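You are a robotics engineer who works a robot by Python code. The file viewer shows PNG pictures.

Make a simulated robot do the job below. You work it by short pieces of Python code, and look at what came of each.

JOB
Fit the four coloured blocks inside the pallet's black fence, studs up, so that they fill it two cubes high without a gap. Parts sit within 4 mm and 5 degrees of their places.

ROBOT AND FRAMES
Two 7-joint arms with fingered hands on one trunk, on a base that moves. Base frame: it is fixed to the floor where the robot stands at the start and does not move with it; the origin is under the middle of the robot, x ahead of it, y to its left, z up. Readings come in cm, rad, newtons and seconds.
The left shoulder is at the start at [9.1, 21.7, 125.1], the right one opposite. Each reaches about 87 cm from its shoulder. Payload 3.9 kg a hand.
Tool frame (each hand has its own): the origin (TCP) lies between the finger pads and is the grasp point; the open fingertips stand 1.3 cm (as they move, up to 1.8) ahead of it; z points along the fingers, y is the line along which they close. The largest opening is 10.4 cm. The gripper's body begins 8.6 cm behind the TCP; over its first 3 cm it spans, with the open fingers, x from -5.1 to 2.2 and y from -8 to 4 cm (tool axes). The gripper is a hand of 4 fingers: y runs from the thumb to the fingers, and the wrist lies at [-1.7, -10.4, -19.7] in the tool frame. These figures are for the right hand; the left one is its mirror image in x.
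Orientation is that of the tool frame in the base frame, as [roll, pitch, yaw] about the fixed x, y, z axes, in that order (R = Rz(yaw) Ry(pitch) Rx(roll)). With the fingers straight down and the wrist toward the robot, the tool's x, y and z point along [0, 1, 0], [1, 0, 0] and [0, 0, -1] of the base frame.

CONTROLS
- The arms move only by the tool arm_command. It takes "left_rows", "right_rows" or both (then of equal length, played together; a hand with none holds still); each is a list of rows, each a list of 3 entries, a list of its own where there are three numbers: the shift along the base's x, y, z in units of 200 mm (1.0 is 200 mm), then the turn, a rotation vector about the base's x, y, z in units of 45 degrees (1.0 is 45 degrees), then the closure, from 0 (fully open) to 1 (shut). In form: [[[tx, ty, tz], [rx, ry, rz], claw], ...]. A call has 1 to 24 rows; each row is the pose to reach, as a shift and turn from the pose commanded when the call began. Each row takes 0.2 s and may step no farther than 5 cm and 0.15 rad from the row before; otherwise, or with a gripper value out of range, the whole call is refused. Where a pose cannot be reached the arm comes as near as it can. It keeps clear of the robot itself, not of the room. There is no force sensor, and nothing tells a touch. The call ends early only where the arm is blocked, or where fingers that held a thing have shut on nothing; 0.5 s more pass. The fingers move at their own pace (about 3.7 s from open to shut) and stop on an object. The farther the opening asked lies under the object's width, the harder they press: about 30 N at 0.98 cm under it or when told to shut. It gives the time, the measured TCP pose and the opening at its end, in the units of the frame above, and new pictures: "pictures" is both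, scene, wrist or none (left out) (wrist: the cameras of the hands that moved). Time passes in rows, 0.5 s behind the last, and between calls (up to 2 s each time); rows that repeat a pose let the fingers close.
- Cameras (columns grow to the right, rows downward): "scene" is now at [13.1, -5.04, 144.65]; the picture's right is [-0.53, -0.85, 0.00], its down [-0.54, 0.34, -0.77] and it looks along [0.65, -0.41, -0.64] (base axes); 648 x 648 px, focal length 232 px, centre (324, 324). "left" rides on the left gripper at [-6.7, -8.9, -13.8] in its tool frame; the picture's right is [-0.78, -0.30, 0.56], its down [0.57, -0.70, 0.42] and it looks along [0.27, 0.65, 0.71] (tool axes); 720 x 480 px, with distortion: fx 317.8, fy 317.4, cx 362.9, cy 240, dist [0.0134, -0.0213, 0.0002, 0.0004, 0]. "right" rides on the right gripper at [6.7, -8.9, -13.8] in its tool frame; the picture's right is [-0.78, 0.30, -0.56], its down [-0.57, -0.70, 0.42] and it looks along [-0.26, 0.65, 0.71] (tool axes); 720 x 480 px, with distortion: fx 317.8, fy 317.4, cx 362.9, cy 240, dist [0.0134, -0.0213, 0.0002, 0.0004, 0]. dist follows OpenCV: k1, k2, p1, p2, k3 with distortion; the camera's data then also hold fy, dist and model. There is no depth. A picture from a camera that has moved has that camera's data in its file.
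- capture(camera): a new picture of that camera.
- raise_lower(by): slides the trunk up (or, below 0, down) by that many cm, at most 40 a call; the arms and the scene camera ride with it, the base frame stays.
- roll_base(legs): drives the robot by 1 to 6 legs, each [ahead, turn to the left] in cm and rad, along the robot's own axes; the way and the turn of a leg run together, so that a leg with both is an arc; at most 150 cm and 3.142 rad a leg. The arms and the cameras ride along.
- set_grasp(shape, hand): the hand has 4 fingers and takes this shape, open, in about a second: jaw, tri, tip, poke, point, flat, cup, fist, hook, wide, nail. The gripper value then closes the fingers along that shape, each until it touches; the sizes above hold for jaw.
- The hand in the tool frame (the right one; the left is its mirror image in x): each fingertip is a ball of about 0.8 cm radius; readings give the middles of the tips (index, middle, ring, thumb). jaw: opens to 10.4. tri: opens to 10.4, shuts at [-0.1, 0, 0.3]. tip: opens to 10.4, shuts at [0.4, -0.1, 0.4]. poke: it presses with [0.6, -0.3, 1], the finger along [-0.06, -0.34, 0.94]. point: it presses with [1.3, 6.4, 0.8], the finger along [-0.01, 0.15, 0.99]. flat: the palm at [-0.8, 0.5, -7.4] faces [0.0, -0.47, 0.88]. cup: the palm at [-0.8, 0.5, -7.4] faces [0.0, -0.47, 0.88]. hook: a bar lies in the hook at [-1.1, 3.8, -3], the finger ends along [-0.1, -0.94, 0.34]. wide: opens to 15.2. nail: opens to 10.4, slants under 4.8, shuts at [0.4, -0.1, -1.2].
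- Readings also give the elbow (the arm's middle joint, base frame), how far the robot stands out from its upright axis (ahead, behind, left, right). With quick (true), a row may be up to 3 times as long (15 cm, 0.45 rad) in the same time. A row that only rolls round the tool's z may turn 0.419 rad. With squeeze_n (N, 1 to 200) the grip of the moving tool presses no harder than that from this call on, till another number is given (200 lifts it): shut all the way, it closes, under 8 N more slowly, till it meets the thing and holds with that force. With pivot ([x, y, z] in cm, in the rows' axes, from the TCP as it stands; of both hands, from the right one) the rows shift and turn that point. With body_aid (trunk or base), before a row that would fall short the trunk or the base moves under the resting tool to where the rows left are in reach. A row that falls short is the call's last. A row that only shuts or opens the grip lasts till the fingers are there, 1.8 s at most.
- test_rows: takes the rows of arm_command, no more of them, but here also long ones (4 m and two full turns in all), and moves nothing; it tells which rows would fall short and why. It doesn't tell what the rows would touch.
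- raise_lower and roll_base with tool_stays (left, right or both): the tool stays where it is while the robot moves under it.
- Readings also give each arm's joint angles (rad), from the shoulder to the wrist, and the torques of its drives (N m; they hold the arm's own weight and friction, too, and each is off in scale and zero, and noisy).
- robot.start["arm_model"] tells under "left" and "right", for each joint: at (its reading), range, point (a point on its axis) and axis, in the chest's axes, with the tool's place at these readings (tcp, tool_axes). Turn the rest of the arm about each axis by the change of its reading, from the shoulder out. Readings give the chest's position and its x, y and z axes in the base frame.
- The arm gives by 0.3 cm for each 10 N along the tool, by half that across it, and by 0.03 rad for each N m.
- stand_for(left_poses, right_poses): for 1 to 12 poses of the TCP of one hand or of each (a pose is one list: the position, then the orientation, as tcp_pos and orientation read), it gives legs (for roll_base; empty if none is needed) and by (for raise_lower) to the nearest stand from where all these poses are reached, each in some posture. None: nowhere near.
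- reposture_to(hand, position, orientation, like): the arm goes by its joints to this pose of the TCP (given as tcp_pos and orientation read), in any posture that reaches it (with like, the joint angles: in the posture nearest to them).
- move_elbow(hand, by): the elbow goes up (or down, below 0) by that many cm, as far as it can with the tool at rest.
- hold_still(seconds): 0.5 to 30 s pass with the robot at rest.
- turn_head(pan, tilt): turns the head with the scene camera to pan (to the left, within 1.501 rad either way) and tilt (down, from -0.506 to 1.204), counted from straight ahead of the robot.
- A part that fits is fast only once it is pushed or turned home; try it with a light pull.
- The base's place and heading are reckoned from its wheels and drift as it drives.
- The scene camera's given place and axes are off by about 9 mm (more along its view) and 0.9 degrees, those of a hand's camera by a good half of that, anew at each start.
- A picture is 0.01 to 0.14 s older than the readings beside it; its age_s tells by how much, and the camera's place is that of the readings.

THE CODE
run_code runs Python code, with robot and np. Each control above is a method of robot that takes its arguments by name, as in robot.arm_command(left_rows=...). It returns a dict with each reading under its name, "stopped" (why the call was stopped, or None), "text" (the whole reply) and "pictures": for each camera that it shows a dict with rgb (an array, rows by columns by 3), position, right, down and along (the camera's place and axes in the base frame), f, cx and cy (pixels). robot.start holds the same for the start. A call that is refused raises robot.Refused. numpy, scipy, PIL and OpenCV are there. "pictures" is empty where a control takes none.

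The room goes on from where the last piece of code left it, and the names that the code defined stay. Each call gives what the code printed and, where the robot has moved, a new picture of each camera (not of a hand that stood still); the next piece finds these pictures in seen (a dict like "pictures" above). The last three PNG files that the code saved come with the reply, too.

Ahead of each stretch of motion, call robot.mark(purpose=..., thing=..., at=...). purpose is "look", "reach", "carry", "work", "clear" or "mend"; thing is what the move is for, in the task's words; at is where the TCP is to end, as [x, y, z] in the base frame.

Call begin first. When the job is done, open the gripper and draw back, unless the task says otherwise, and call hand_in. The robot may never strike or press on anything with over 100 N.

Request:
begin()

```text
The code runs in /workdir/runs/start0.
time_s: 0.0
left_tcp_pos: [56.6, 4.65, 114.45]
left_orientation: [3.141, 0.0, 1.573]
left_grip_width: 10.38
left_shape: jaw
left_fingertips: [[-1.19, 5.95, 0.34], [1.04, 6.02, 0.42], [3.43, 5.97, -0.03], [-0.07, -5.99, 0.08]]
left_joint angles: [1.525, 1.009, -1.086, 1.758, -1.939, 1.454, -2.061]
left_joint torques: [15.7, 4.4, 7.14, -2.09, 0.2, -0.5, -0.06]
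left_elbow: [32.94, 37.68, 130.11]
right_tcp_pos: [38.93, -42.52, 114.79]
right_orientation: [-3.141, -0.001, 1.568]
right_grip_width: 10.4
right_shape: jaw
right_fingertips: [[1.21, 5.97, 0.32], [-1.13, 6.03, 0.42], [-3.45, 5.93, -0.01], [0.02, -5.96, 0.02]]
right_joint angles: [-0.215, 0.986, 0.812, 2.438, 1.274, -1.759, 0.358]
right_joint torques: [3.43, 9.77, 4.11, 0.92, -0.65, 0.5, 0.1]
right_elbow: [4.17, -47.76, 109.25]
trunk travel left (down, up): [-68.5, 25.5]
robot x, y, heading: [0.12, -0.18, 0.002]
stands out: [64.3, 23.5, 44.4, 54.9]
chest position: [0.08, 0.06, 123.09]
chest axes: [[1.0, 0.0, -0.0002], [0.0, 1.0, 0.0001], [0.0002, -0.0001, 1.0]]
head pan, tilt: [-0.557, 0.691]
at 0 s; pictures: scene, right, left
```

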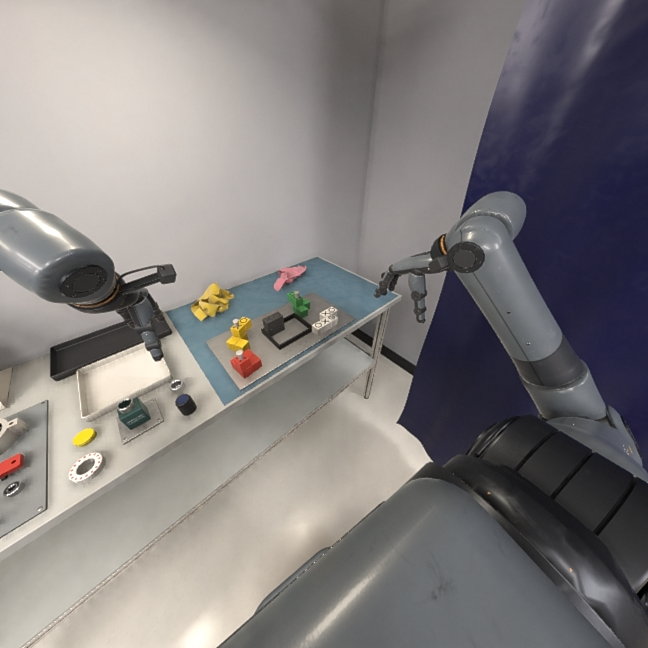

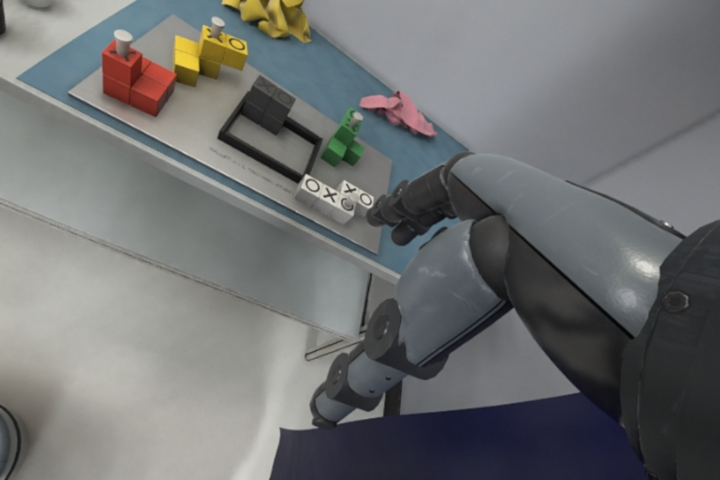

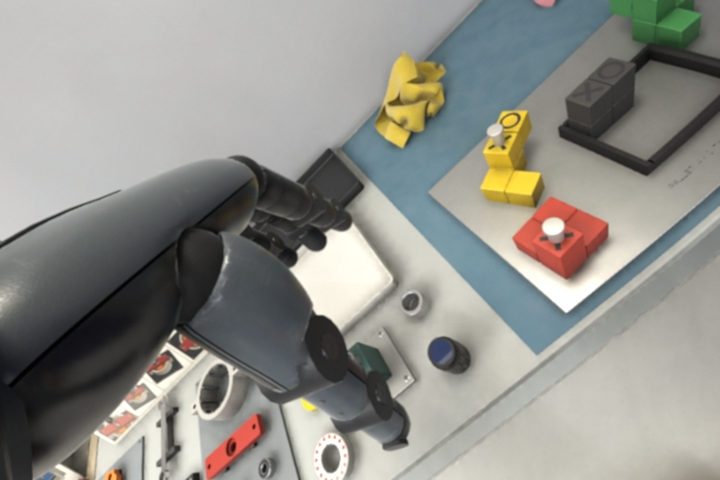

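```python
from PIL import Image
import cv2, json
S=robot.start
print(S.keys())
for k,v in S['pictures'].items():
    print(k,{a:b for a,b in v.items() if a!='rgb'})
print(S['arm_model'])
def crop(p,box,sc,name):
    im=Image.fromarray(p['rgb']).crop(box)
    im=im.resize((im.width*sc,im.height*sc),Image.BICUBIC); im.save(name)
crop(S['pictures']['scene'],(190,260,370,400),6,'a.png')
crop(S['pictures']['right'],(60,0,420,270),4,'b.png')
crop(S['pictures']['left'],(420,0,720,320),4,'c.png')
```

```text
dict_keys(['stopped', 'text', 'time_s', 'left_tcp_pos', 'left_orientation', 'left_grip_width', 'left_shape', 'left_fingertips', 'left_joint angles', 'left_joint torques', 'left_elbow', 'right_tcp_pos', 'right_orientation', 'right_grip_width', 'right_shape', 'right_fingertips', 'right_joint angles', 'right_joint torques', 'right_elbow', 'trunk travel left (down, up)', 'robot x, y, heading', 'stands out', 'chest position', 'chest axes', 'head pan, tilt', 'pictures', 'arm_model'])
scene {'position': array([ 13.1 ,  -5.04, 144.65]), 'right': array([-0.528 , -0.8492,  0.    ]), 'down': array([-0.5415,  0.3366, -0.7704]), 'along': array([ 0.6542, -0.4068, -0.6376]), 'f': 231.9, 'cx': 324.0, 'cy': 324.0, 'age_s': 0.017}
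right {'position': array([ 29.91, -35.91, 128.54]), 'right': array([ 0.2961, -0.7758,  0.5572]), 'down': array([-0.7018, -0.5724, -0.4241]), 'along': array([ 0.648 , -0.2655, -0.7139]), 'f': 317.8, 'cx': 362.9, 'cy': 240.0, 'fy': 317.4, 'dist': array([ 0.0134, -0.0213,  0.0002,  0.0004,  0.    ]), 'model': 'radial', 'age_s': 0.03}
left {'position': array([ 47.68,  -2.03, 128.26]), 'right': array([-0.296 , -0.7758, -0.5572]), 'down': array([-0.7029,  0.5719, -0.423 ]), 'along': array([ 0.6468,  0.2665, -0.7146]), 'f': 317.8, 'cx': 362.9, 'cy': 240.0, 'fy': 317.4, 'dist': array([ 0.0134, -0.0213,  0.0002,  0.0004,  0.    ]), 'model': 'radial', 'age_s': 0.021}
{'left': {'at': [1.52629, 1.0081, -1.08559, 1.75702, -1.93854, 1.45386, -2.06193], 'range': [[-1.15192, 2.96706], [-0.40143, 2.56563], [-2.56563, 2.56563], [0.03491, 2.51327], [-2.86234, 2.86234], [-2.00713, 2.00713], [-3.00197, 3.00197]], 'point': [[6.98, 15.37, 0.01], [9.03, 21.74, 1.88], [15.62, 27.21, 3.27], [32.75, 37.69, 7.17], [40.15, 29.57, 9.82], [46.12, 6.37, 10.93], [49.43, 6.37, 6.53]], 'axis': [[0.0, -0.9554, -0.2954], [0.0444, -0.2951, 0.9544], [-0.7589, -0.6313, -0.1599], [0.2638, -0.0734, -0.9618], [-0.4447, 0.8756, -0.1888], [0.704, 0.472, 0.5307], [-0.6019, -0.0003, 0.7986]], 'slides': [False, False, False, False, False, False, False], 'tcp': [56.57, 4.69, -8.73], 'tool_axes': [[-0.0005, 1.0, 0.0], [1.0, 0.0005, 0.0001], [0.0001, 0.0, -1.0]]}, 'right': {'at': [-0.2138, 0.98663, 0.8121, 2.43892, 1.27339, -1.75842, 0.35727], 'range': [[-1.15192, 2.96706], [-0.40143, 2.56563], [-2.56563, 2.56563], [0.03491, 2.51327], [-2.86234, 2.86234], [-2.00713, 2.00713], [-3.00197, 3.00197]], 'point': [[6.98, -15.34, 0.01], [6.55, -22.28, 0.05], [5.12, -29.47, -4.58], [4.09, -47.58, -14.05], [12.32, -46.44, -6.37],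 [28.47, -44.23, 11.21], [31.78, -44.23, 6.82]], 'axis': [[0.0, -0.9553, 0.2956], [-0.9773, 0.0627, 0.2026], [-0.1641, -0.829, -0.5347], [-0.6168, -0.3368, 0.7114], [0.6227, 0.3441, 0.7028], [0.2796, -0.9367, 0.2109], [0.6018, -0.0002, -0.7986]], 'slides': [False, False, False, False, False, False, False], 'tcp': [38.92, -42.56, -8.44], 'tool_axes': [[-0.0002, 1.0, -0.0004], [1.0, 0.0002, 0.0], [0.0, -0.0004, -1.0]]}}
at 0 s; pictures: a.png, b.png, c.png
```

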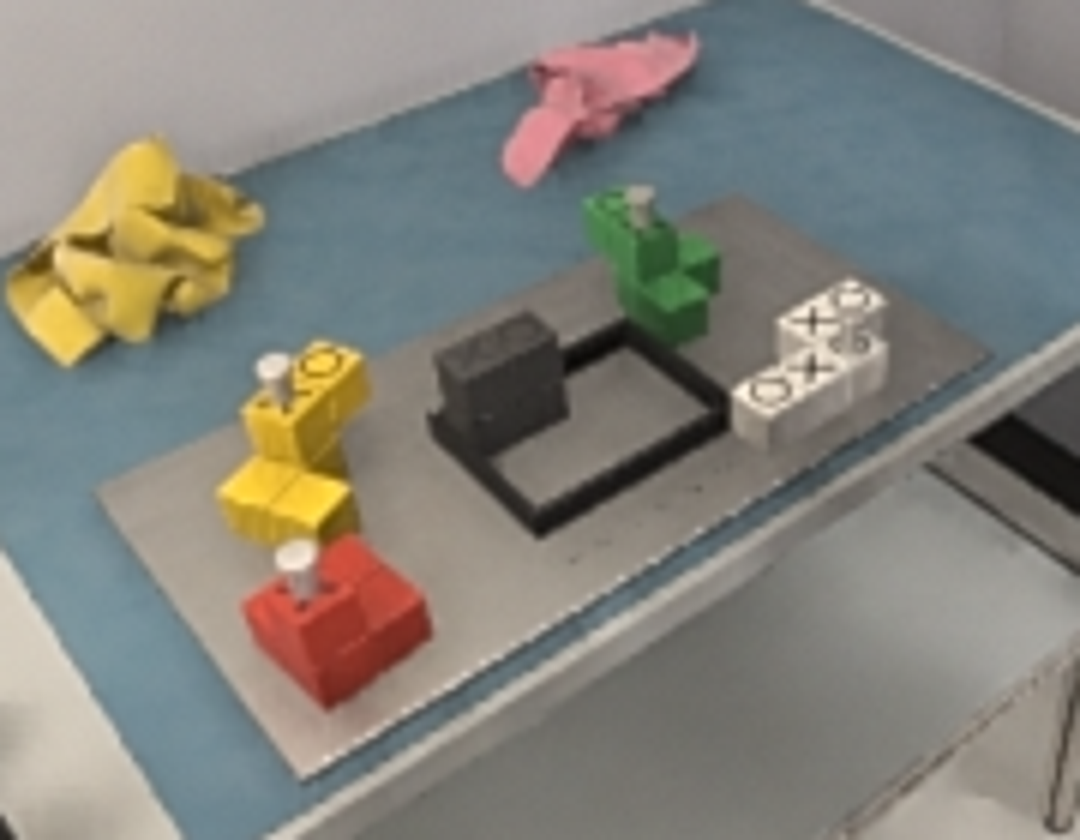

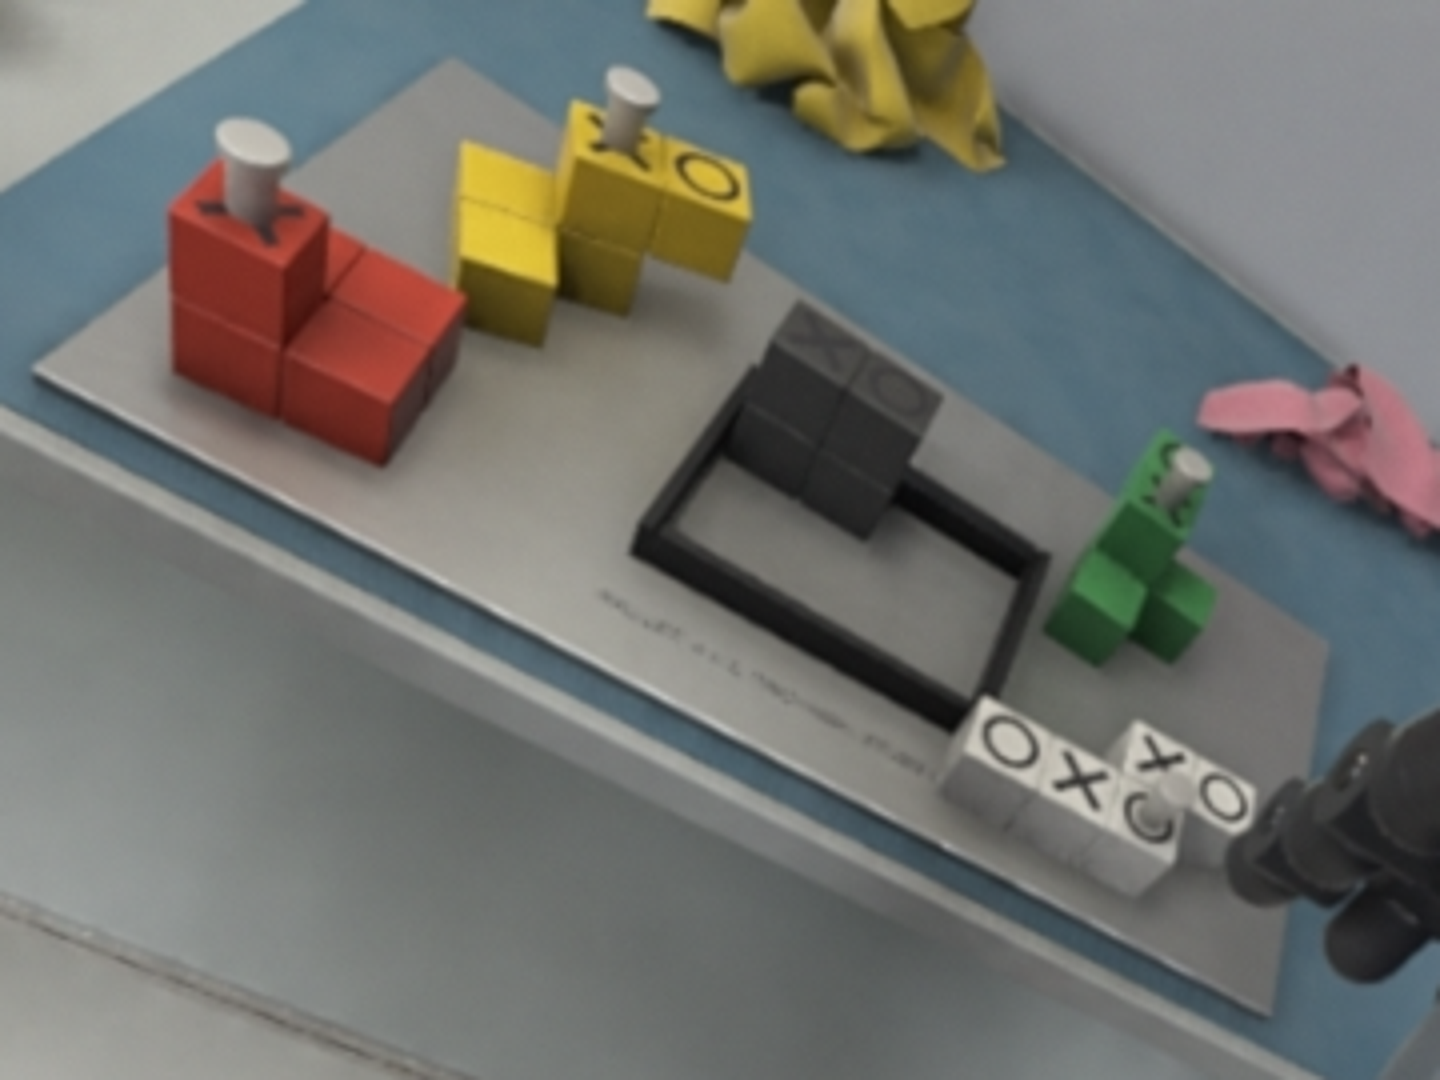

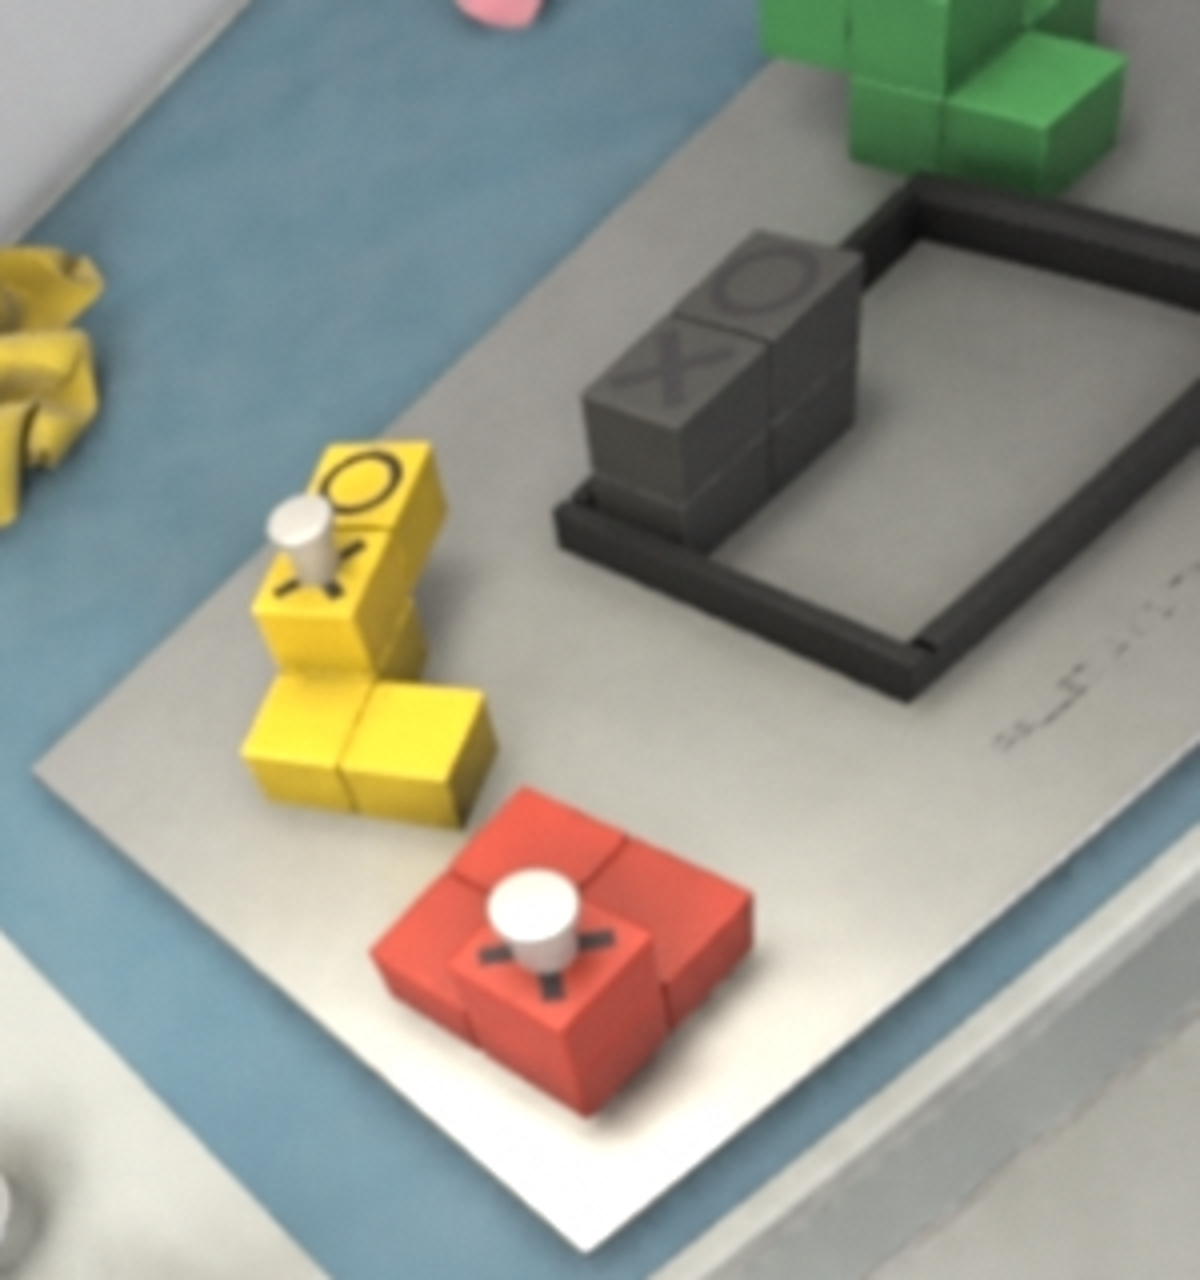

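```python
from scipy.spatial.transform import Rotation as Rot
from scipy.optimize import least_squares
def camR(p):
    R=np.array([p['right'],p['down'],p['along']],float).T
    u,s,vt=np.linalg.svd(R); return u@vt
def proj(p,X,R=None,pos=None):
    X=np.atleast_2d(X).astype(float)
    R=camR(p) if R is None else R
    pos=np.array(p['position']) if pos is None else pos
    c=(X-pos)@R
    x=c[:,0]/c[:,2]; y=c[:,1]/c[:,2]
    if p.get('dist') is not None:
        k1,k2,p1,p2,k3=p['dist']; r2=x*x+y*y
        d=1+k1*r2+k2*r2**2+k3*r2**3
        x,y=x*d+2*p1*x*y+p2*(r2+2*x*x), y*d+p1*(r2+2*y*y)+2*p2*x*y
    return np.c_[p['f']*x+p['cx'],p.get('fy',p['f'])*y+p['cy']]
def ray(p,uv):
    K=np.array([[p['f'],0,p['cx']],[0,p.get('fy',p['f']),p['cy']],[0,0,1]])
    d=np.array(p['dist']) if p.get('dist') is not None else np.zeros(5)
    n=cv2.undistortPoints(np.array(uv,float).reshape(1,1,2),K,d).ravel()
    v=camR(p)@np.array([n[0],n[1],1]); return np.array(p['position']),v/np.linalg.norm(v)
def tri(obs):
    A=np.zeros((3,3));b=np.zeros(3);rs=[]
    for p,uv in obs:
        o,v=ray(p,uv);M=np.eye(3)-np.outer(v,v);A+=M;b+=M@o;rs.append((o,v))
    X=np.linalg.solve(A,b)
    return X,[np.linalg.norm(np.cross(X-o,v)) for o,v in rs]
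def onz(p,uv,z):
    o,v=ray(p,uv);return o+v*(z-o[2])/v[2]
P0=S['pictures']
sc=lambda u,v:(190+u/6-.5,260+v/6-.5)
ri=lambda u,v:(60+u/4-.5,v/4-.5)
le=lambda u,v:(420+u/4-.5,v/4-.5)
pts={'plateNL':(sc(303,778),ri(35,372),le(585,1250)),
'plateFL':(sc(95,490),ri(452,58),le(35,768)),
'redstud':(sc(297,553),ri(253,141),le(534,905)),
'yelstud':(sc(273,365),ri(633,86),le(300,520)),
'greyTopNL':(sc(467,382),ri(768,350),le(682,428)),
'greyTopFL':(sc(434,353),ri(800,300),le(584,398)),
'greyTopFR':(sc(527,310),ri(943,395),le(760,230)),
'greyTopNR':(sc(559,336),ri(918,445),le(862,253)),
'fenceNLbot':(sc(541,538),ri(630,552),le(908,705)),
}
for k,(a,b,c) in pts.items():
    X,e=tri([(P0['scene'],a),(P0['right'],b),(P0['left'],c)])
    X2,e2=tri([(P0['right'],b),(P0['left'],c)])
    print(k,X.round(2),np.round(e,2),X2.round(2),np.round(e2,2))
for k,(a,b) in {'plateNR':(sc(993,355),ri(1272,1015)),'plateFR':(sc(737,194),ri(1328,645)),'grstud':(sc(641,194),ri(1191,467))}.items():
    X,e=tri([(P0['scene'],a),(P0['right'],b)]);print(k,X.round(2),np.round(e,2))
crop(P0['right'],(280,90,400,240),8,'a.png')
crop(P0['scene'],(275,280,355,345),14,'b.png')
crop(P0['left'],(590,0,720,100),8,'c.png')
```

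```text
plateNL [58.82 -5.64 86.73] [1.05 0.73 0.47] [58.7  -5.66 85.72] [0.1 0.1]
plateFL [85.9  -0.84 86.4 ] [0.86 0.66 0.21] [85.86 -0.86 85.85] [0.22 0.22]
redstud [63.77 -8.96 96.17] [0.98 0.64 0.39] [63.65 -9.09 95.51] [0.02 0.02]
yelstud [ 79.08 -12.03  95.97] [0.89 0.63 0.33] [ 78.83 -12.25  95.64] [0.21 0.21]
greyTopNL [ 75.06 -21.45  93.45] [0.97 0.79 0.3 ] [ 74.85 -21.73  93.02] [0.33 0.33]
greyTopFL [ 78.3  -20.75  93.69] [0.99 0.63 0.4 ] [ 78.06 -21.03  93.3 ] [0.13 0.13]
greyTopFR [ 79.24 -27.16  93.93] [1.   0.66 0.44] [ 78.96 -27.54  93.64] [0.21 0.21]
greyTopNR [ 76.2  -27.84  93.62] [0.99 0.83 0.41] [ 75.95 -28.22  93.29] [0.4 0.4]
fenceNLbot [ 67.18 -21.81  87.33] [1.   0.65 0.41] [ 67.04 -22.1   86.68] [0. 0.]
plateNR [ 70.71 -56.57  83.88] [0.6 0.6]
plateFR [ 98.22 -51.38  84.27] [0.5 0.5]
grstud [ 86.56 -37.76  94.71] [0.62 0.62]
at 0 s; pictures: a.png, b.png, c.png
```

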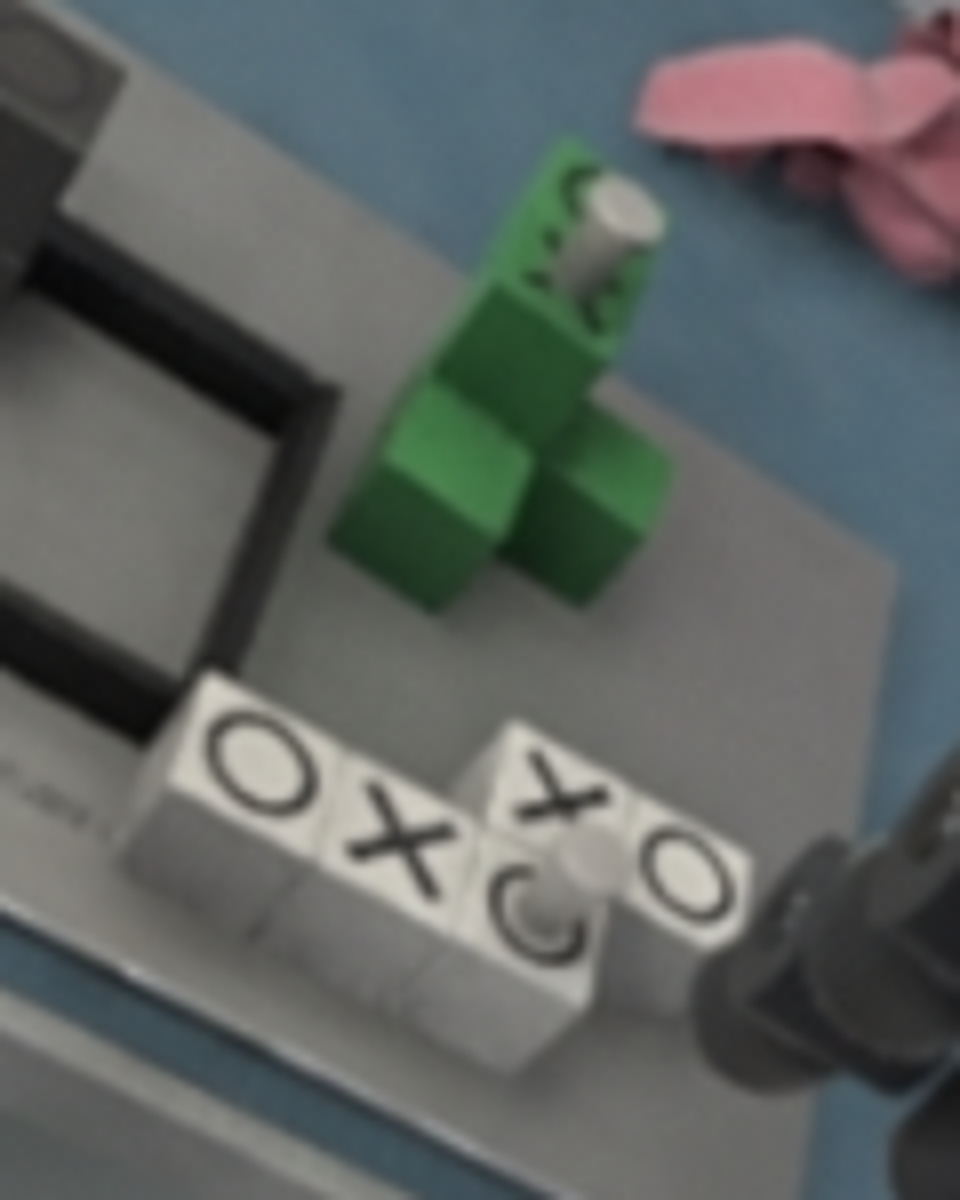

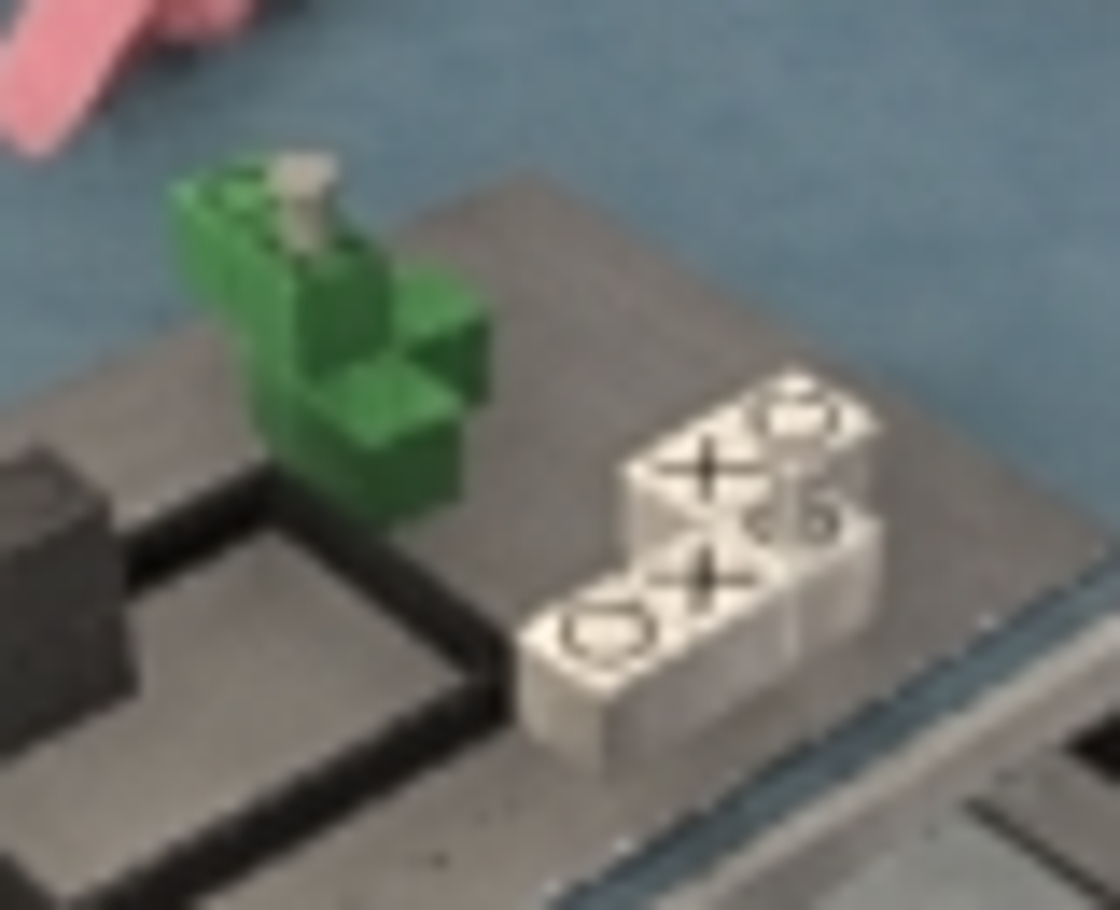

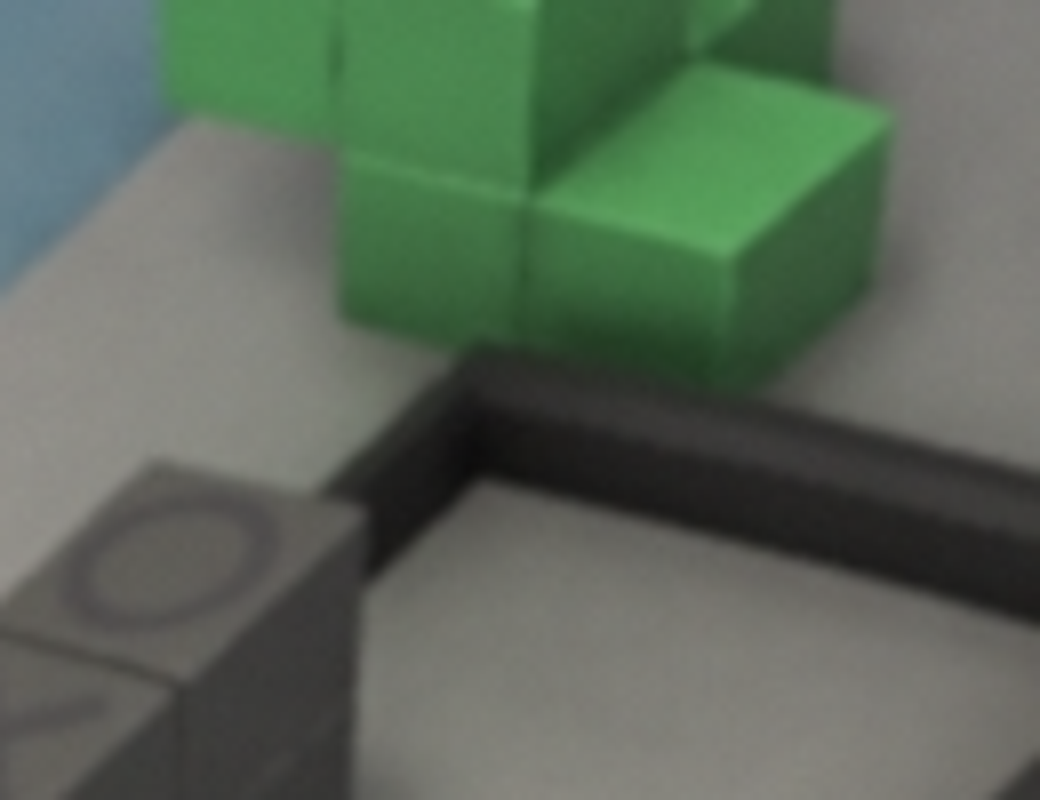

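```python
# piece-local cells (a=ahead, b=left, layer), stud cell at (0,0)
SH={'red':[(0,0,0),(1,0,0),(0,-1,0),(1,-1,0),(0,0,1)],
'yellow':[(0,0,0),(0,1,0),(-1,1,0),(0,0,1),(0,-1,1)],
'green':[(0,0,0),(-1,0,0),(0,-1,0),(0,0,1),(1,0,1)],
'white':[(0,0,0),(0,1,0),(0,2,0),(1,0,0),(1,-1,0)]}
# grid: a 0..2 (near..far), b 0..3 (right..left); grey at a=2,b=2,3
free={(a,b,l) for a in range(3) for b in range(4) for l in range(2)}-{(2,b,l) for b in (2,3) for l in (0,1)}
def places(n):
    out=[]
    for k in range(4):
        c=SH[n]
        for _ in range(k): c=[(-b,a,l) for a,b,l in c]
        for a0 in range(3):
            for b0 in range(4):
                for l0 in range(2):
                    s={(a+a0,b+b0,l+l0) for a,b,l in c}
                    if s<=free: out.append((k,a0,b0,l0,s))
    return out
import itertools
names=list(SH)
sols=[]
for combo in itertools.product(*[places(n) for n in names]):
    if len(set().union(*[c[4] for c in combo]))==20:
        sols.append(combo)
        print({n:c[:4] for n,c in zip(names,combo)})
        for l in (0,1):
            for a in (2,1,0):
                print(' '.join(next((n[0].upper() for n,c in zip(names,combo) if (a,b,l) in c[4]),'#') for b in (3,2,1,0)))
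            print()
```

```text
{'red': (0, 0, 3, 0), 'yellow': (3, 1, 0, 0), 'green': (1, 0, 1, 0), 'white': (0, 1, 1, 1)}
# # Y Y
R R G Y
R R G G

# # W W
W W W Y
R G G Y
at 0 s; pictures: none, as the robot has not moved
```

```python
SH['grey']=[(2,2,0),(2,3,0),(2,2,1),(2,3,1)]
def R2(t): return np.array([[np.cos(t),-np.sin(t),0],[np.sin(t),np.cos(t),0],[0,0,1]])
# hand-picked corners: (object, local (a,b,l) in cube units, camera, pixel)
O=[]
def add(o,loc,**k):
    for c,uv in k.items(): O.append((o,np.array(loc,float),{'s':'scene','r':'right','l':'left'}[c],np.array(uv)))
add('grey',(1.5,3.5,2),s=sc(467,382),r=ri(768,350),l=le(682,428))
add('grey',(2.5,3.5,2),s=sc(434,353),r=ri(800,300),l=le(584,398))
add('grey',(2.5,1.5,2),s=sc(527,310),r=ri(943,395),l=le(760,230))
add('grey',(1.5,1.5,2),s=sc(559,336),r=ri(918,445),l=le(862,253))
add('grey',(1.5,1.5,0),s=sc(569,414),r=ri(866,541),l=le(857,418))
add('red',(-.5,.5,0),s=sc(331,709),r=ri(174,371),l=le(587,1116))
add('red',(-.5,.5,2),r=ri(169,209),l=le(567,1030))
add('red',(-.5,-1.5,0),s=sc(432,634),r=ri(383,464),l=le(753,943))
add('red',(-.5,-1.5,1),r=ri(391,403),l=le(753,893))
add('red',(1.5,-1.5,1),r=ri(467,295),l=le(525,786),s=sc(350,531))
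add('red',(1.5,.5,1),l=le(371,952))
add('red',(-.5,-.5,2),r=ri(286,262),l=le(651,935))
add('yellow',(.5,1.5,1),r=ri(463,142),l=le(242,755),s=sc(217,493))
add('yellow',(-1.5,1.5,1),r=ri(457,255),l=le(447,781))
add('yellow',(-1.5,.5,1),r=ri(556,283),l=le(483,690))
add('yellow',(-1.5,.5,0),r=ri(544,346),l=le(498,748))
add('yellow',(.5,-1.5,2),r=ri(746,168),l=le(329,443))
add('yellow',(-.5,-1.5,2),r=ri(750,220),l=le(431,441))
add('yellow',(.5,.5,2),r=ri(574,101),l=le(253,607))
add('yellow',(-.5,-1.5,1),r=ri(729,282))
r8=lambda u,v:(280+u/8-.5,90+v/8-.5); s14=lambda u,v:(275+u/14-.5,280+v/14-.5); l8=lambda u,v:(590+u/8-.5,v/8-.5)
add('green',(-1.5,.5,1),r=r8(380,457),l=l8(730,252),s=s14(372,442))
add('green',(-1.5,-.5,1),r=r8(490,532),l=l8(892,115),s=s14(465,402))
add('green',(-1.5,-.5,0),r=r8(435,616),s=s14(462,495))
add('green',(-1.5,.5,0),r=r8(328,540))
add('green',(-.5,-1.5,0),r=r8(583,608))
add('green',(1.5,.5,2),r=r8(562,135),s=s14(168,188))
add('green',(1.5,.5,1),l=l8(165,103))
add('green',(.5,.5,0),l=l8(340,318))
add('white',(-.5,2.5,1),r=r8(166,775),s=s14(603,692))
add('white',(.5,2.5,1),r=r8(208,670),s=s14(516,640))
add('white',(-.5,-.5,1),r=r8(585,1005),s=s14(882,525))
add('white',(1.5,.5,1),r=r8(512,718),s=s14(618,468))
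add('white',(1.5,-1.5,1),r=r8(752,855),s=s14(797,368))
add('white',(-.5,-.5,0),r=r8(512,1075))
OB=['grey','red','yellow','green','white']; CN=['scene','right','left']
def res0(x):
    s,z0=x[:2];r=[]
    for o,loc,c,uv in O:
        q=x[2+3*OB.index(o):][:3]; d=x[17+6*CN.index(c):][:6]
        X=R2(q[2])@(loc*s)+[q[0],q[1],z0]
        p=P0[c];R=camR(p)
        r+=list((proj(p,X,R@Rot.from_rotvec(d[3:]).as_matrix(),p['position']+R@d[:3])[0]-uv)/.5)
    for i,c in enumerate(CN):
        d=x[17+6*i:][:6];k=1 if c=='scene' else .55
        r+=list(d[:3]/(.55*k))+list(d[3:]/(.009*k))
    return np.array(r)
x0=np.r_[3.3,86.5,72,-33,.18,63.7,-9,.18,79,-12,.5,86,-38,.18,71,-45,.18,np.zeros(18)]
f=least_squares(res0,x0,loss='soft_l1');x=f.x
print(x[:2],np.sqrt(np.mean(f.fun**2)))
for i,o in enumerate(OB):print(o,x[2+3*i:][:2].round(2),np.degrees(x[4+3*i]).round(1))
print(x[17:].reshape(3,6).round(4))
print(np.sqrt(np.diag(np.linalg.inv(f.jac.T@f.jac)))[:17].round(3))
xinit=x.copy()
print('curtain',onz(P0['right'],(280,428),0),onz(P0['scene'],(398,423),0),tri([(P0['right'],(280,428)),(P0['scene'],(398,423))]), onz(P0['right'],(270,478),0),onz(P0['scene'],(432,460),0))
for uv in [(222,405),(401,295),(0,552),(318,257)]: print('table',onz(P0['scene'],uv,86))
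print('leg',onz(P0['scene'],(367,397),0))
print('base',onz(P0['right'],(18,440),25),onz(P0['scene'],(330,548),25),onz(P0['scene'],(260,605),25))
```

```text
[ 3.23088033 87.84010746] 1.207200056723343
grey [ 70.67 -32.72] 10.9
red [62.52 -8.67] 16.4
yellow [ 76.93 -11.65] 35.7
green [ 82.06 -36.3 ] 5.7
white [ 68.15 -43.26] 11.1
[[ 0.3611  0.2854 -0.4514 -0.0114  0.0052 -0.0049]
 [-0.0175 -0.2469 -0.2206  0.0054 -0.0189  0.0033]
 [ 0.2611 -0.1143  0.2635 -0.0145  0.0023  0.0067]]
[0.051 0.741 0.661 0.434 0.013 0.53  0.348 0.008 0.731 0.37  0.008 0.813
 0.492 0.01  0.617 0.525 0.01 ]
curtain [ 47.98074807 -82.43971731   0.        ] [ 51.20092035 -84.97501086   0.        ] (array([ 46.09657821, -75.7943439 ,  17.3146166 ]), [np.float64(0.6649092340861523), np.float64(0.6649092340861451)]) [ 33.68496778 -86.21671271   0.        ] [ 25.15104056 -85.35746197   0.        ]
table [58.20729468  0.41453137 86.        ]
table [ 72.33227086 -84.23866629  86.        ]
table [49.23678772 41.65470566 86.        ]
table [129.59337014 -73.16692939  86.        ]
leg [ 76.51905003 -80.36392505   0.        ]
base [ 20.508471   -20.81099154  25.        ] [ 23.27688578 -14.01124596  25.        ] [24.05237366 12.8941296  25.        ]
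at 0 s; pictures: none, as the robot has not moved
```

```python
r=res0(x)[:2*len(O)].reshape(-1,2)*.5
for o,e in zip(O,r):
    if np.abs(e).max()>.8: print(o,e.round(2))
def box_edges(lo,hi):
    E=[]
    for ax in range(3):
        o=[i for i in range(3) if i!=ax]
        for i in (0,1):
            for j in (0,1):
                a=np.array(lo,float);a[o[0]]=(lo,hi)[i][o[0]];a[o[1]]=(lo,hi)[j][o[1]]
                b=a.copy();b[ax]=hi[ax];E.append((a,b))
    return E
def overlay(p,segs,box,scl,name,R=None,pos=None):
    im=np.array(Image.fromarray(p['rgb']).crop(box).resize(((box[2]-box[0])*scl,(box[3]-box[1])*scl),Image.BICUBIC))
    for a,b in segs:
        uv=(proj(p,[a,b],R,pos)+.5-box[:2])*scl
        cv2.line(im,tuple((uv[0]*16).astype(int)),tuple((uv[1]*16).astype(int)),(0,255,255),1,cv2.LINE_AA,4)
    Image.fromarray(im).save(name)
segs=[]
for i,o in enumerate(OB):
    q=x[2+3*i:][:3]
    for c in SH[o]:
        for a,b in box_edges(np.array(c)-[.5,.5,0],np.array(c)+[.5,.5,1]):
            segs.append([R2(q[2])@(w*x[0])+[q[0],q[1],x[1]] for w in (a,b)])
for i,(c,box,scl,n) in enumerate([('scene',(210,275,350,385),8,'a.png'),('right',(90,0,390,240),4,'b.png'),('left',(460,0,720,290),4,'c.png')]):
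    d=x[17+6*i:][:6];p=P0[c];R=camR(p)
    overlay(p,segs,box,scl,n,R@Rot.from_rotvec(d[3:]).as_matrix(),p['position']+R@d[:3])
```

```text
('grey', array([1.5, 3.5, 2. ]), 'right', array([251.5,  87. ])) [ 0.33 -2.47]
('grey', array([2.5, 1.5, 2. ]), 'left', array([609.5,  57. ])) [-1.03 -0.21]
('grey', array([1.5, 1.5, 2. ]), 'right', array([289.  , 110.75])) [ 0.85 -2.02]
('grey', array([1.5, 1.5, 2. ]), 'left', array([635.  ,  62.75])) [1.11 0.53]
('grey', array([1.5, 1.5, 0. ]), 'left', array([633.75, 104.  ])) [0.02 0.94]
('red', array([-0.5,  0.5,  2. ]), 'left', array([561.25, 257.  ])) [-1.25  0.55]
('red', array([-0.5, -1.5,  1. ]), 'right', array([157.25, 100.25])) [-0.05 -0.99]
('red', array([-0.5, -0.5,  2. ]), 'right', array([131.,  65.])) [-0.02  1.21]
('red', array([-0.5, -0.5,  2. ]), 'left', array([582.25, 233.25])) [ 1.4  -0.72]
('yellow', array([0.5, 1.5, 1. ]), 'right', array([175.25,  35.  ])) [ 0.81 -0.45]
('yellow', array([-1.5,  1.5,  1. ]), 'right', array([173.75,  63.25])) [ 1.25 -0.56]
('yellow', array([ 0.5, -1.5,  2. ]), 'right', array([246. ,  41.5])) [-0.86 -0.02]
('yellow', array([ 0.5, -1.5,  2. ]), 'left', array([501.75, 110.25])) [0.23 1.58]
('yellow', array([-0.5, -1.5,  2. ]), 'left', array([527.25, 109.75])) [0.3  1.33]
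('yellow', array([0.5, 0.5, 2. ]), 'left', array([482.75, 151.25])) [-0.14  1.6 ]
('green', array([-1.5, -0.5,  1. ]), 'right', array([340.75, 156.  ])) [1.4  0.27]
('green', array([-1.5, -0.5,  1. ]), 'left', array([701.   ,  13.875])) [ 0.48 -0.91]
('green', array([-1.5,  0.5,  0. ]), 'right', array([320.5, 157. ])) [-1.08 -0.06]
('white', array([0.5, 2.5, 1. ]), 'scene', array([311.35714286, 325.21428571])) [ 0.28 -0.9 ]
at 0 s; pictures: a.png, b.png, c.png
```

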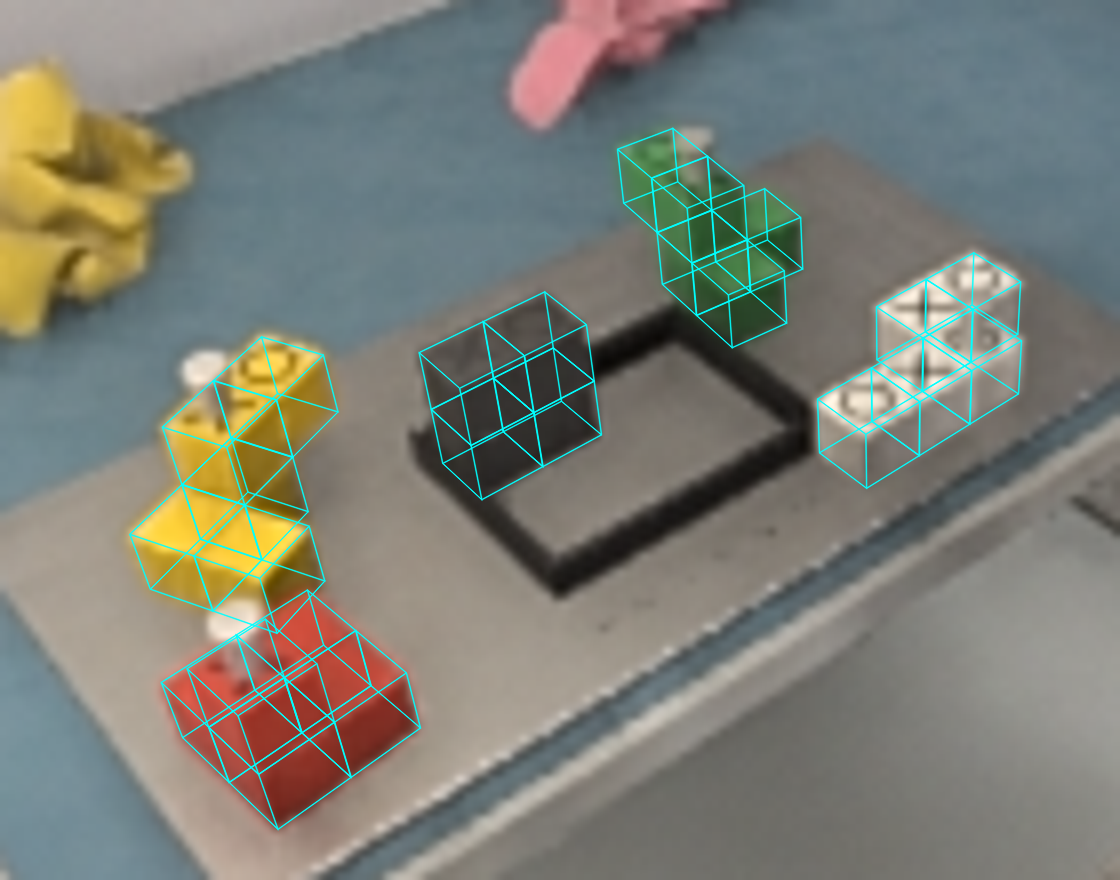

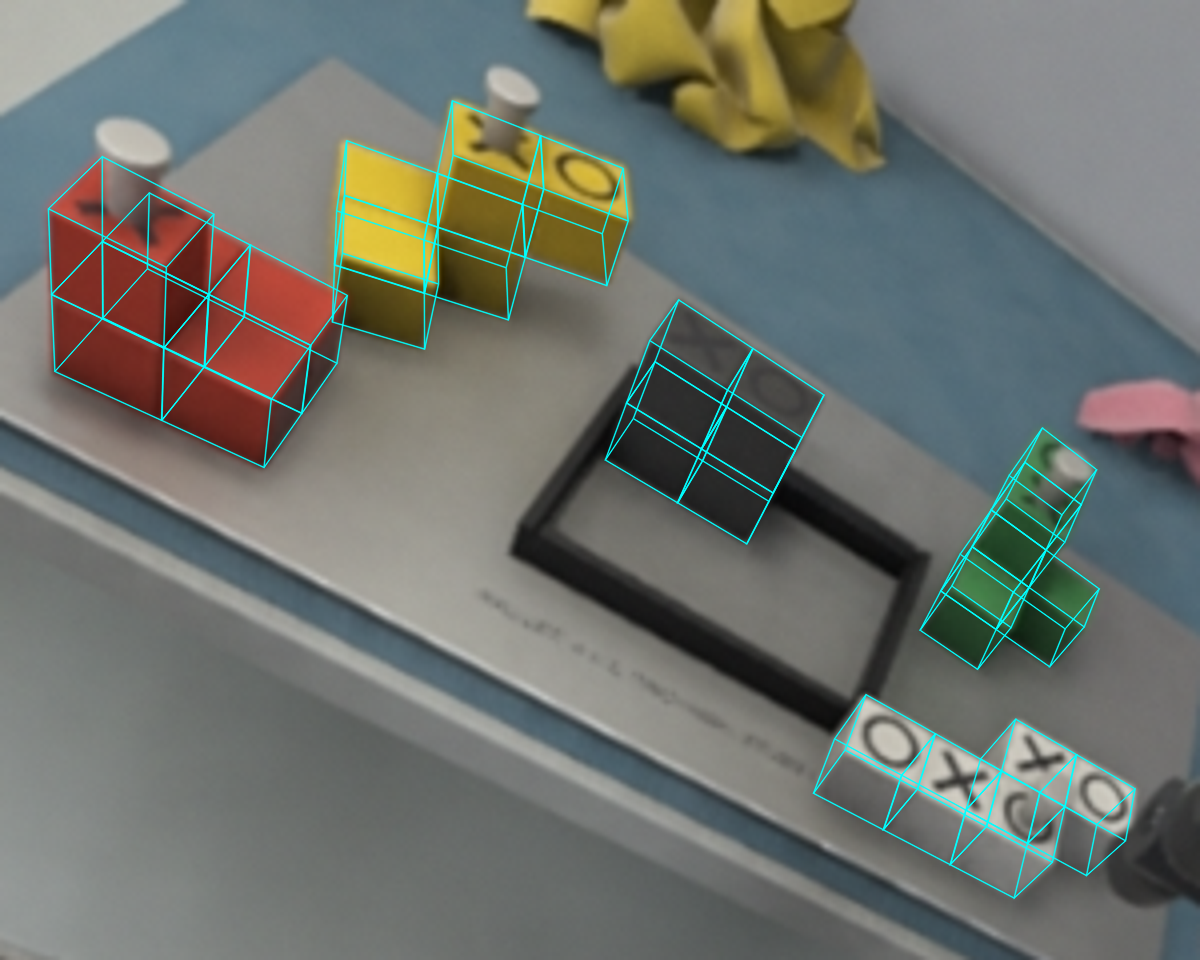

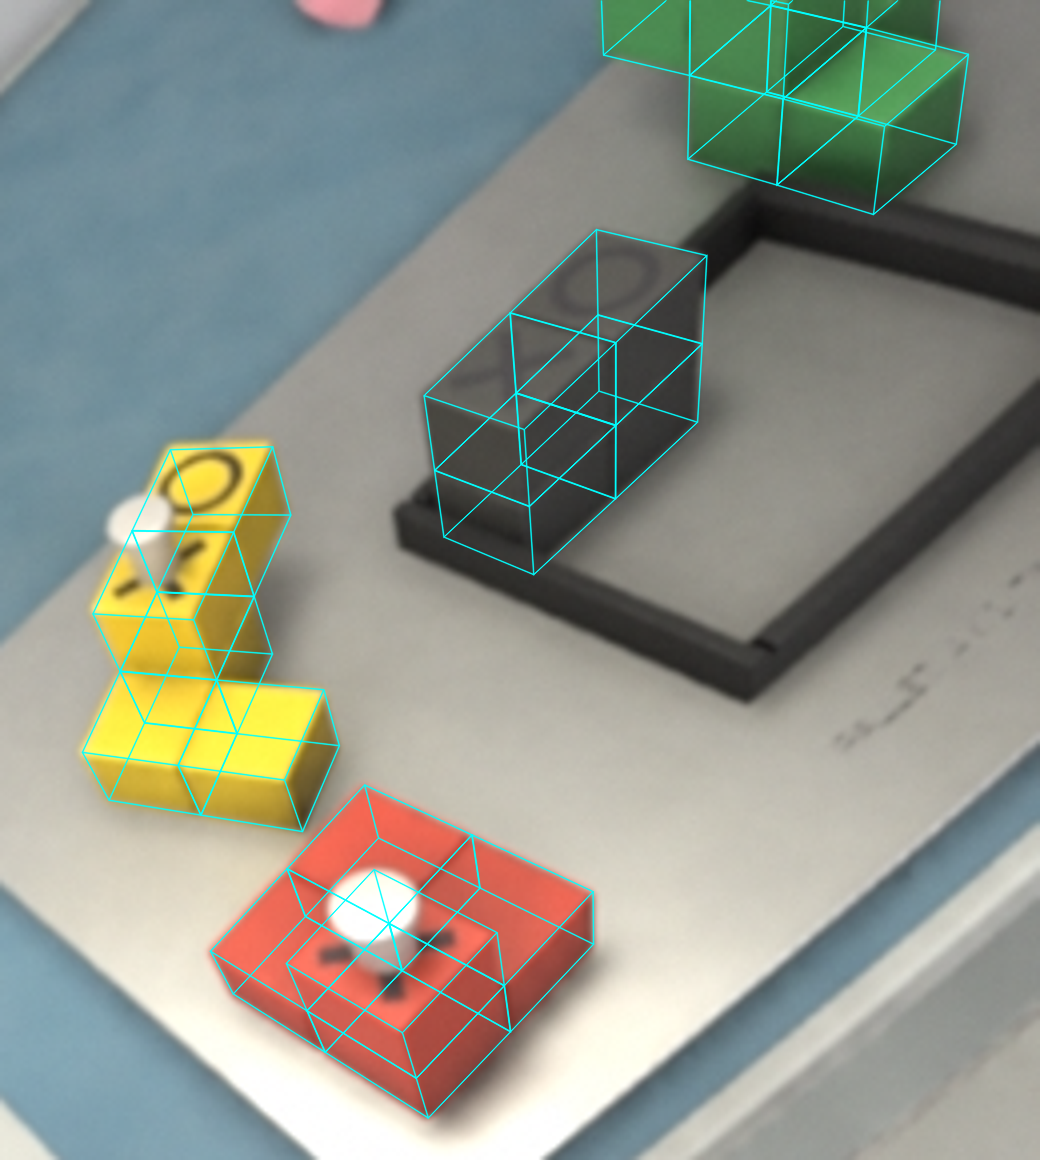

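```python
AM=S['arm_model']['right']
Q0=np.array(AM['at']);RG=np.array(AM['range']);PT=np.array(AM['point']);AX=np.array(AM['axis']);AX/=np.linalg.norm(AX,axis=1)[:,None]
def fk(q,full=False):
    R=np.eye(3);t=np.zeros(3);ps=[]
    for i in range(7):
        ps.append(R@PT[i]+t)
        Ri=Rot.from_rotvec(AX[i]*(q[i]-Q0[i])).as_matrix();ti=PT[i]-Ri@PT[i]
        t=R@ti+t;R=R@Ri
    out=R@np.array(AM['tcp'])+t,R@np.array(AM['tool_axes']).T
    return out+(ps,) if full else out
RD=np.array([[0,1,0],[1,0,0],[0,0,-1.]]).T
def Rtool(psi): return R2(np.radians(psi))@RD
def eul(R): return Rot.from_matrix(R).as_euler('xyz')
def ik(p,R,q0):
    mid=RG.mean(1);hw=(RG[:,1]-RG[:,0])/2
    def r(q):
        a,B=fk(q);return np.r_[a-p,30*Rot.from_matrix(B@R.T).as_rotvec(),.15*((q-mid)/hw)**3]
    f=least_squares(r,np.clip(q0,RG[:,0]+.01,RG[:,1]-.01),bounds=(RG[:,0],RG[:,1]),max_nfev=60)
    return f.x,np.linalg.norm(f.fun[:6]),np.min(np.minimum(f.x-RG[:,0],RG[:,1]-f.x))
T={'rp':(62.5,-8.7,95.5),'gp':(82,-36.3,95.5),'yp':(77,-11.6,95.5),'wp':(68.2,-43.3,92.3),'pl':(72,-29,95.5),'plhi':(73,-31,106)}
for bx,dz in [(12,0),(20,0),(20,-6)]:
    print(bx,dz)
    for k,p in T.items():
        q=Q0.copy();out=[]
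        for psi in (-40,-20,0,30,60,80,100,120):
            q,e,m=ik(np.array(p)-[bx,0,123.1+dz],Rtool(psi),q);out.append(f'{psi}:{m:.2f}' if e<.1 else f'{psi}:--')
        print('  ',k,' '.join(out))
poses=[list(T[k])+list(eul(Rtool(ps))) for k,ps in [('rp',30),('gp',-10),('pl',85),('yp',100),('pl',-15),('plhi',-15),('wp',55),('pl',55)]]
try: print(robot.stand_for(right_poses=poses)['text'])
except Exception as e: print(e)
```

```text
12 0
   rp -40:0.28 -20:0.25 0:0.22 30:0.23 60:0.33 80:0.45 100:0.61 120:0.66
   gp -40:0.65 -20:0.94 0:1.03 30:1.07 60:0.68 80:-- 100:-- 120:--
   yp -40:0.33 -20:0.67 0:0.72 30:0.76 60:0.95 80:0.81 100:0.61 120:0.37
   wp -40:0.62 -20:0.58 0:0.62 30:0.79 60:0.76 80:0.56 100:0.39 120:0.22
   pl -40:0.48 -20:0.50 0:0.51 30:0.62 60:0.86 80:0.70 100:0.52 120:0.34
   plhi -40:0.44 -20:0.47 0:0.49 30:0.64 60:0.76 80:0.57 100:0.38 120:0.19
20 0
   rp -40:0.07 -20:0.03 0:0.08 30:0.06 60:0.08 80:0.17 100:0.29 120:0.42
   gp -40:0.57 -20:0.65 0:0.67 30:0.82 60:0.78 80:0.58 100:0.37 120:--
   yp -40:0.30 -20:0.43 0:0.41 30:0.44 60:0.57 80:0.73 100:0.73 120:0.55
   wp -40:0.37 -20:0.35 0:0.40 30:0.55 60:0.78 80:0.63 100:0.49 120:0.37
   pl -40:0.28 -20:0.24 0:0.25 30:0.34 60:0.53 80:0.69 100:0.61 120:0.47
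   plhi -40:0.21 -20:0.19 0:0.23 30:0.36 60:0.58 80:0.62 100:0.47 120:0.33
20 -6
   rp -40:0.00 -20:-- 0:0.06 30:0.00 60:0.02 80:0.12 100:0.25 120:0.39
   gp -40:0.54 -20:0.58 0:0.61 30:0.79 60:0.73 80:0.53 100:0.33 120:0.09
   yp -40:0.41 -20:0.37 0:0.34 30:0.38 60:0.53 80:0.70 100:0.67 120:0.50
   wp -40:0.26 -20:0.28 0:0.33 30:0.50 60:0.73 80:0.57 100:0.43 120:0.32
   pl -40:0.21 -20:0.17 0:0.19 30:0.30 60:0.50 80:0.66 100:0.55 120:0.41
   plhi -40:0.21 -20:0.20 0:0.24 30:0.38 60:0.60 80:0.55 100:0.40 120:0.25
legs: [[22.5, 0.0]]
by: 0.0
at 0 s; pictures: scene
```

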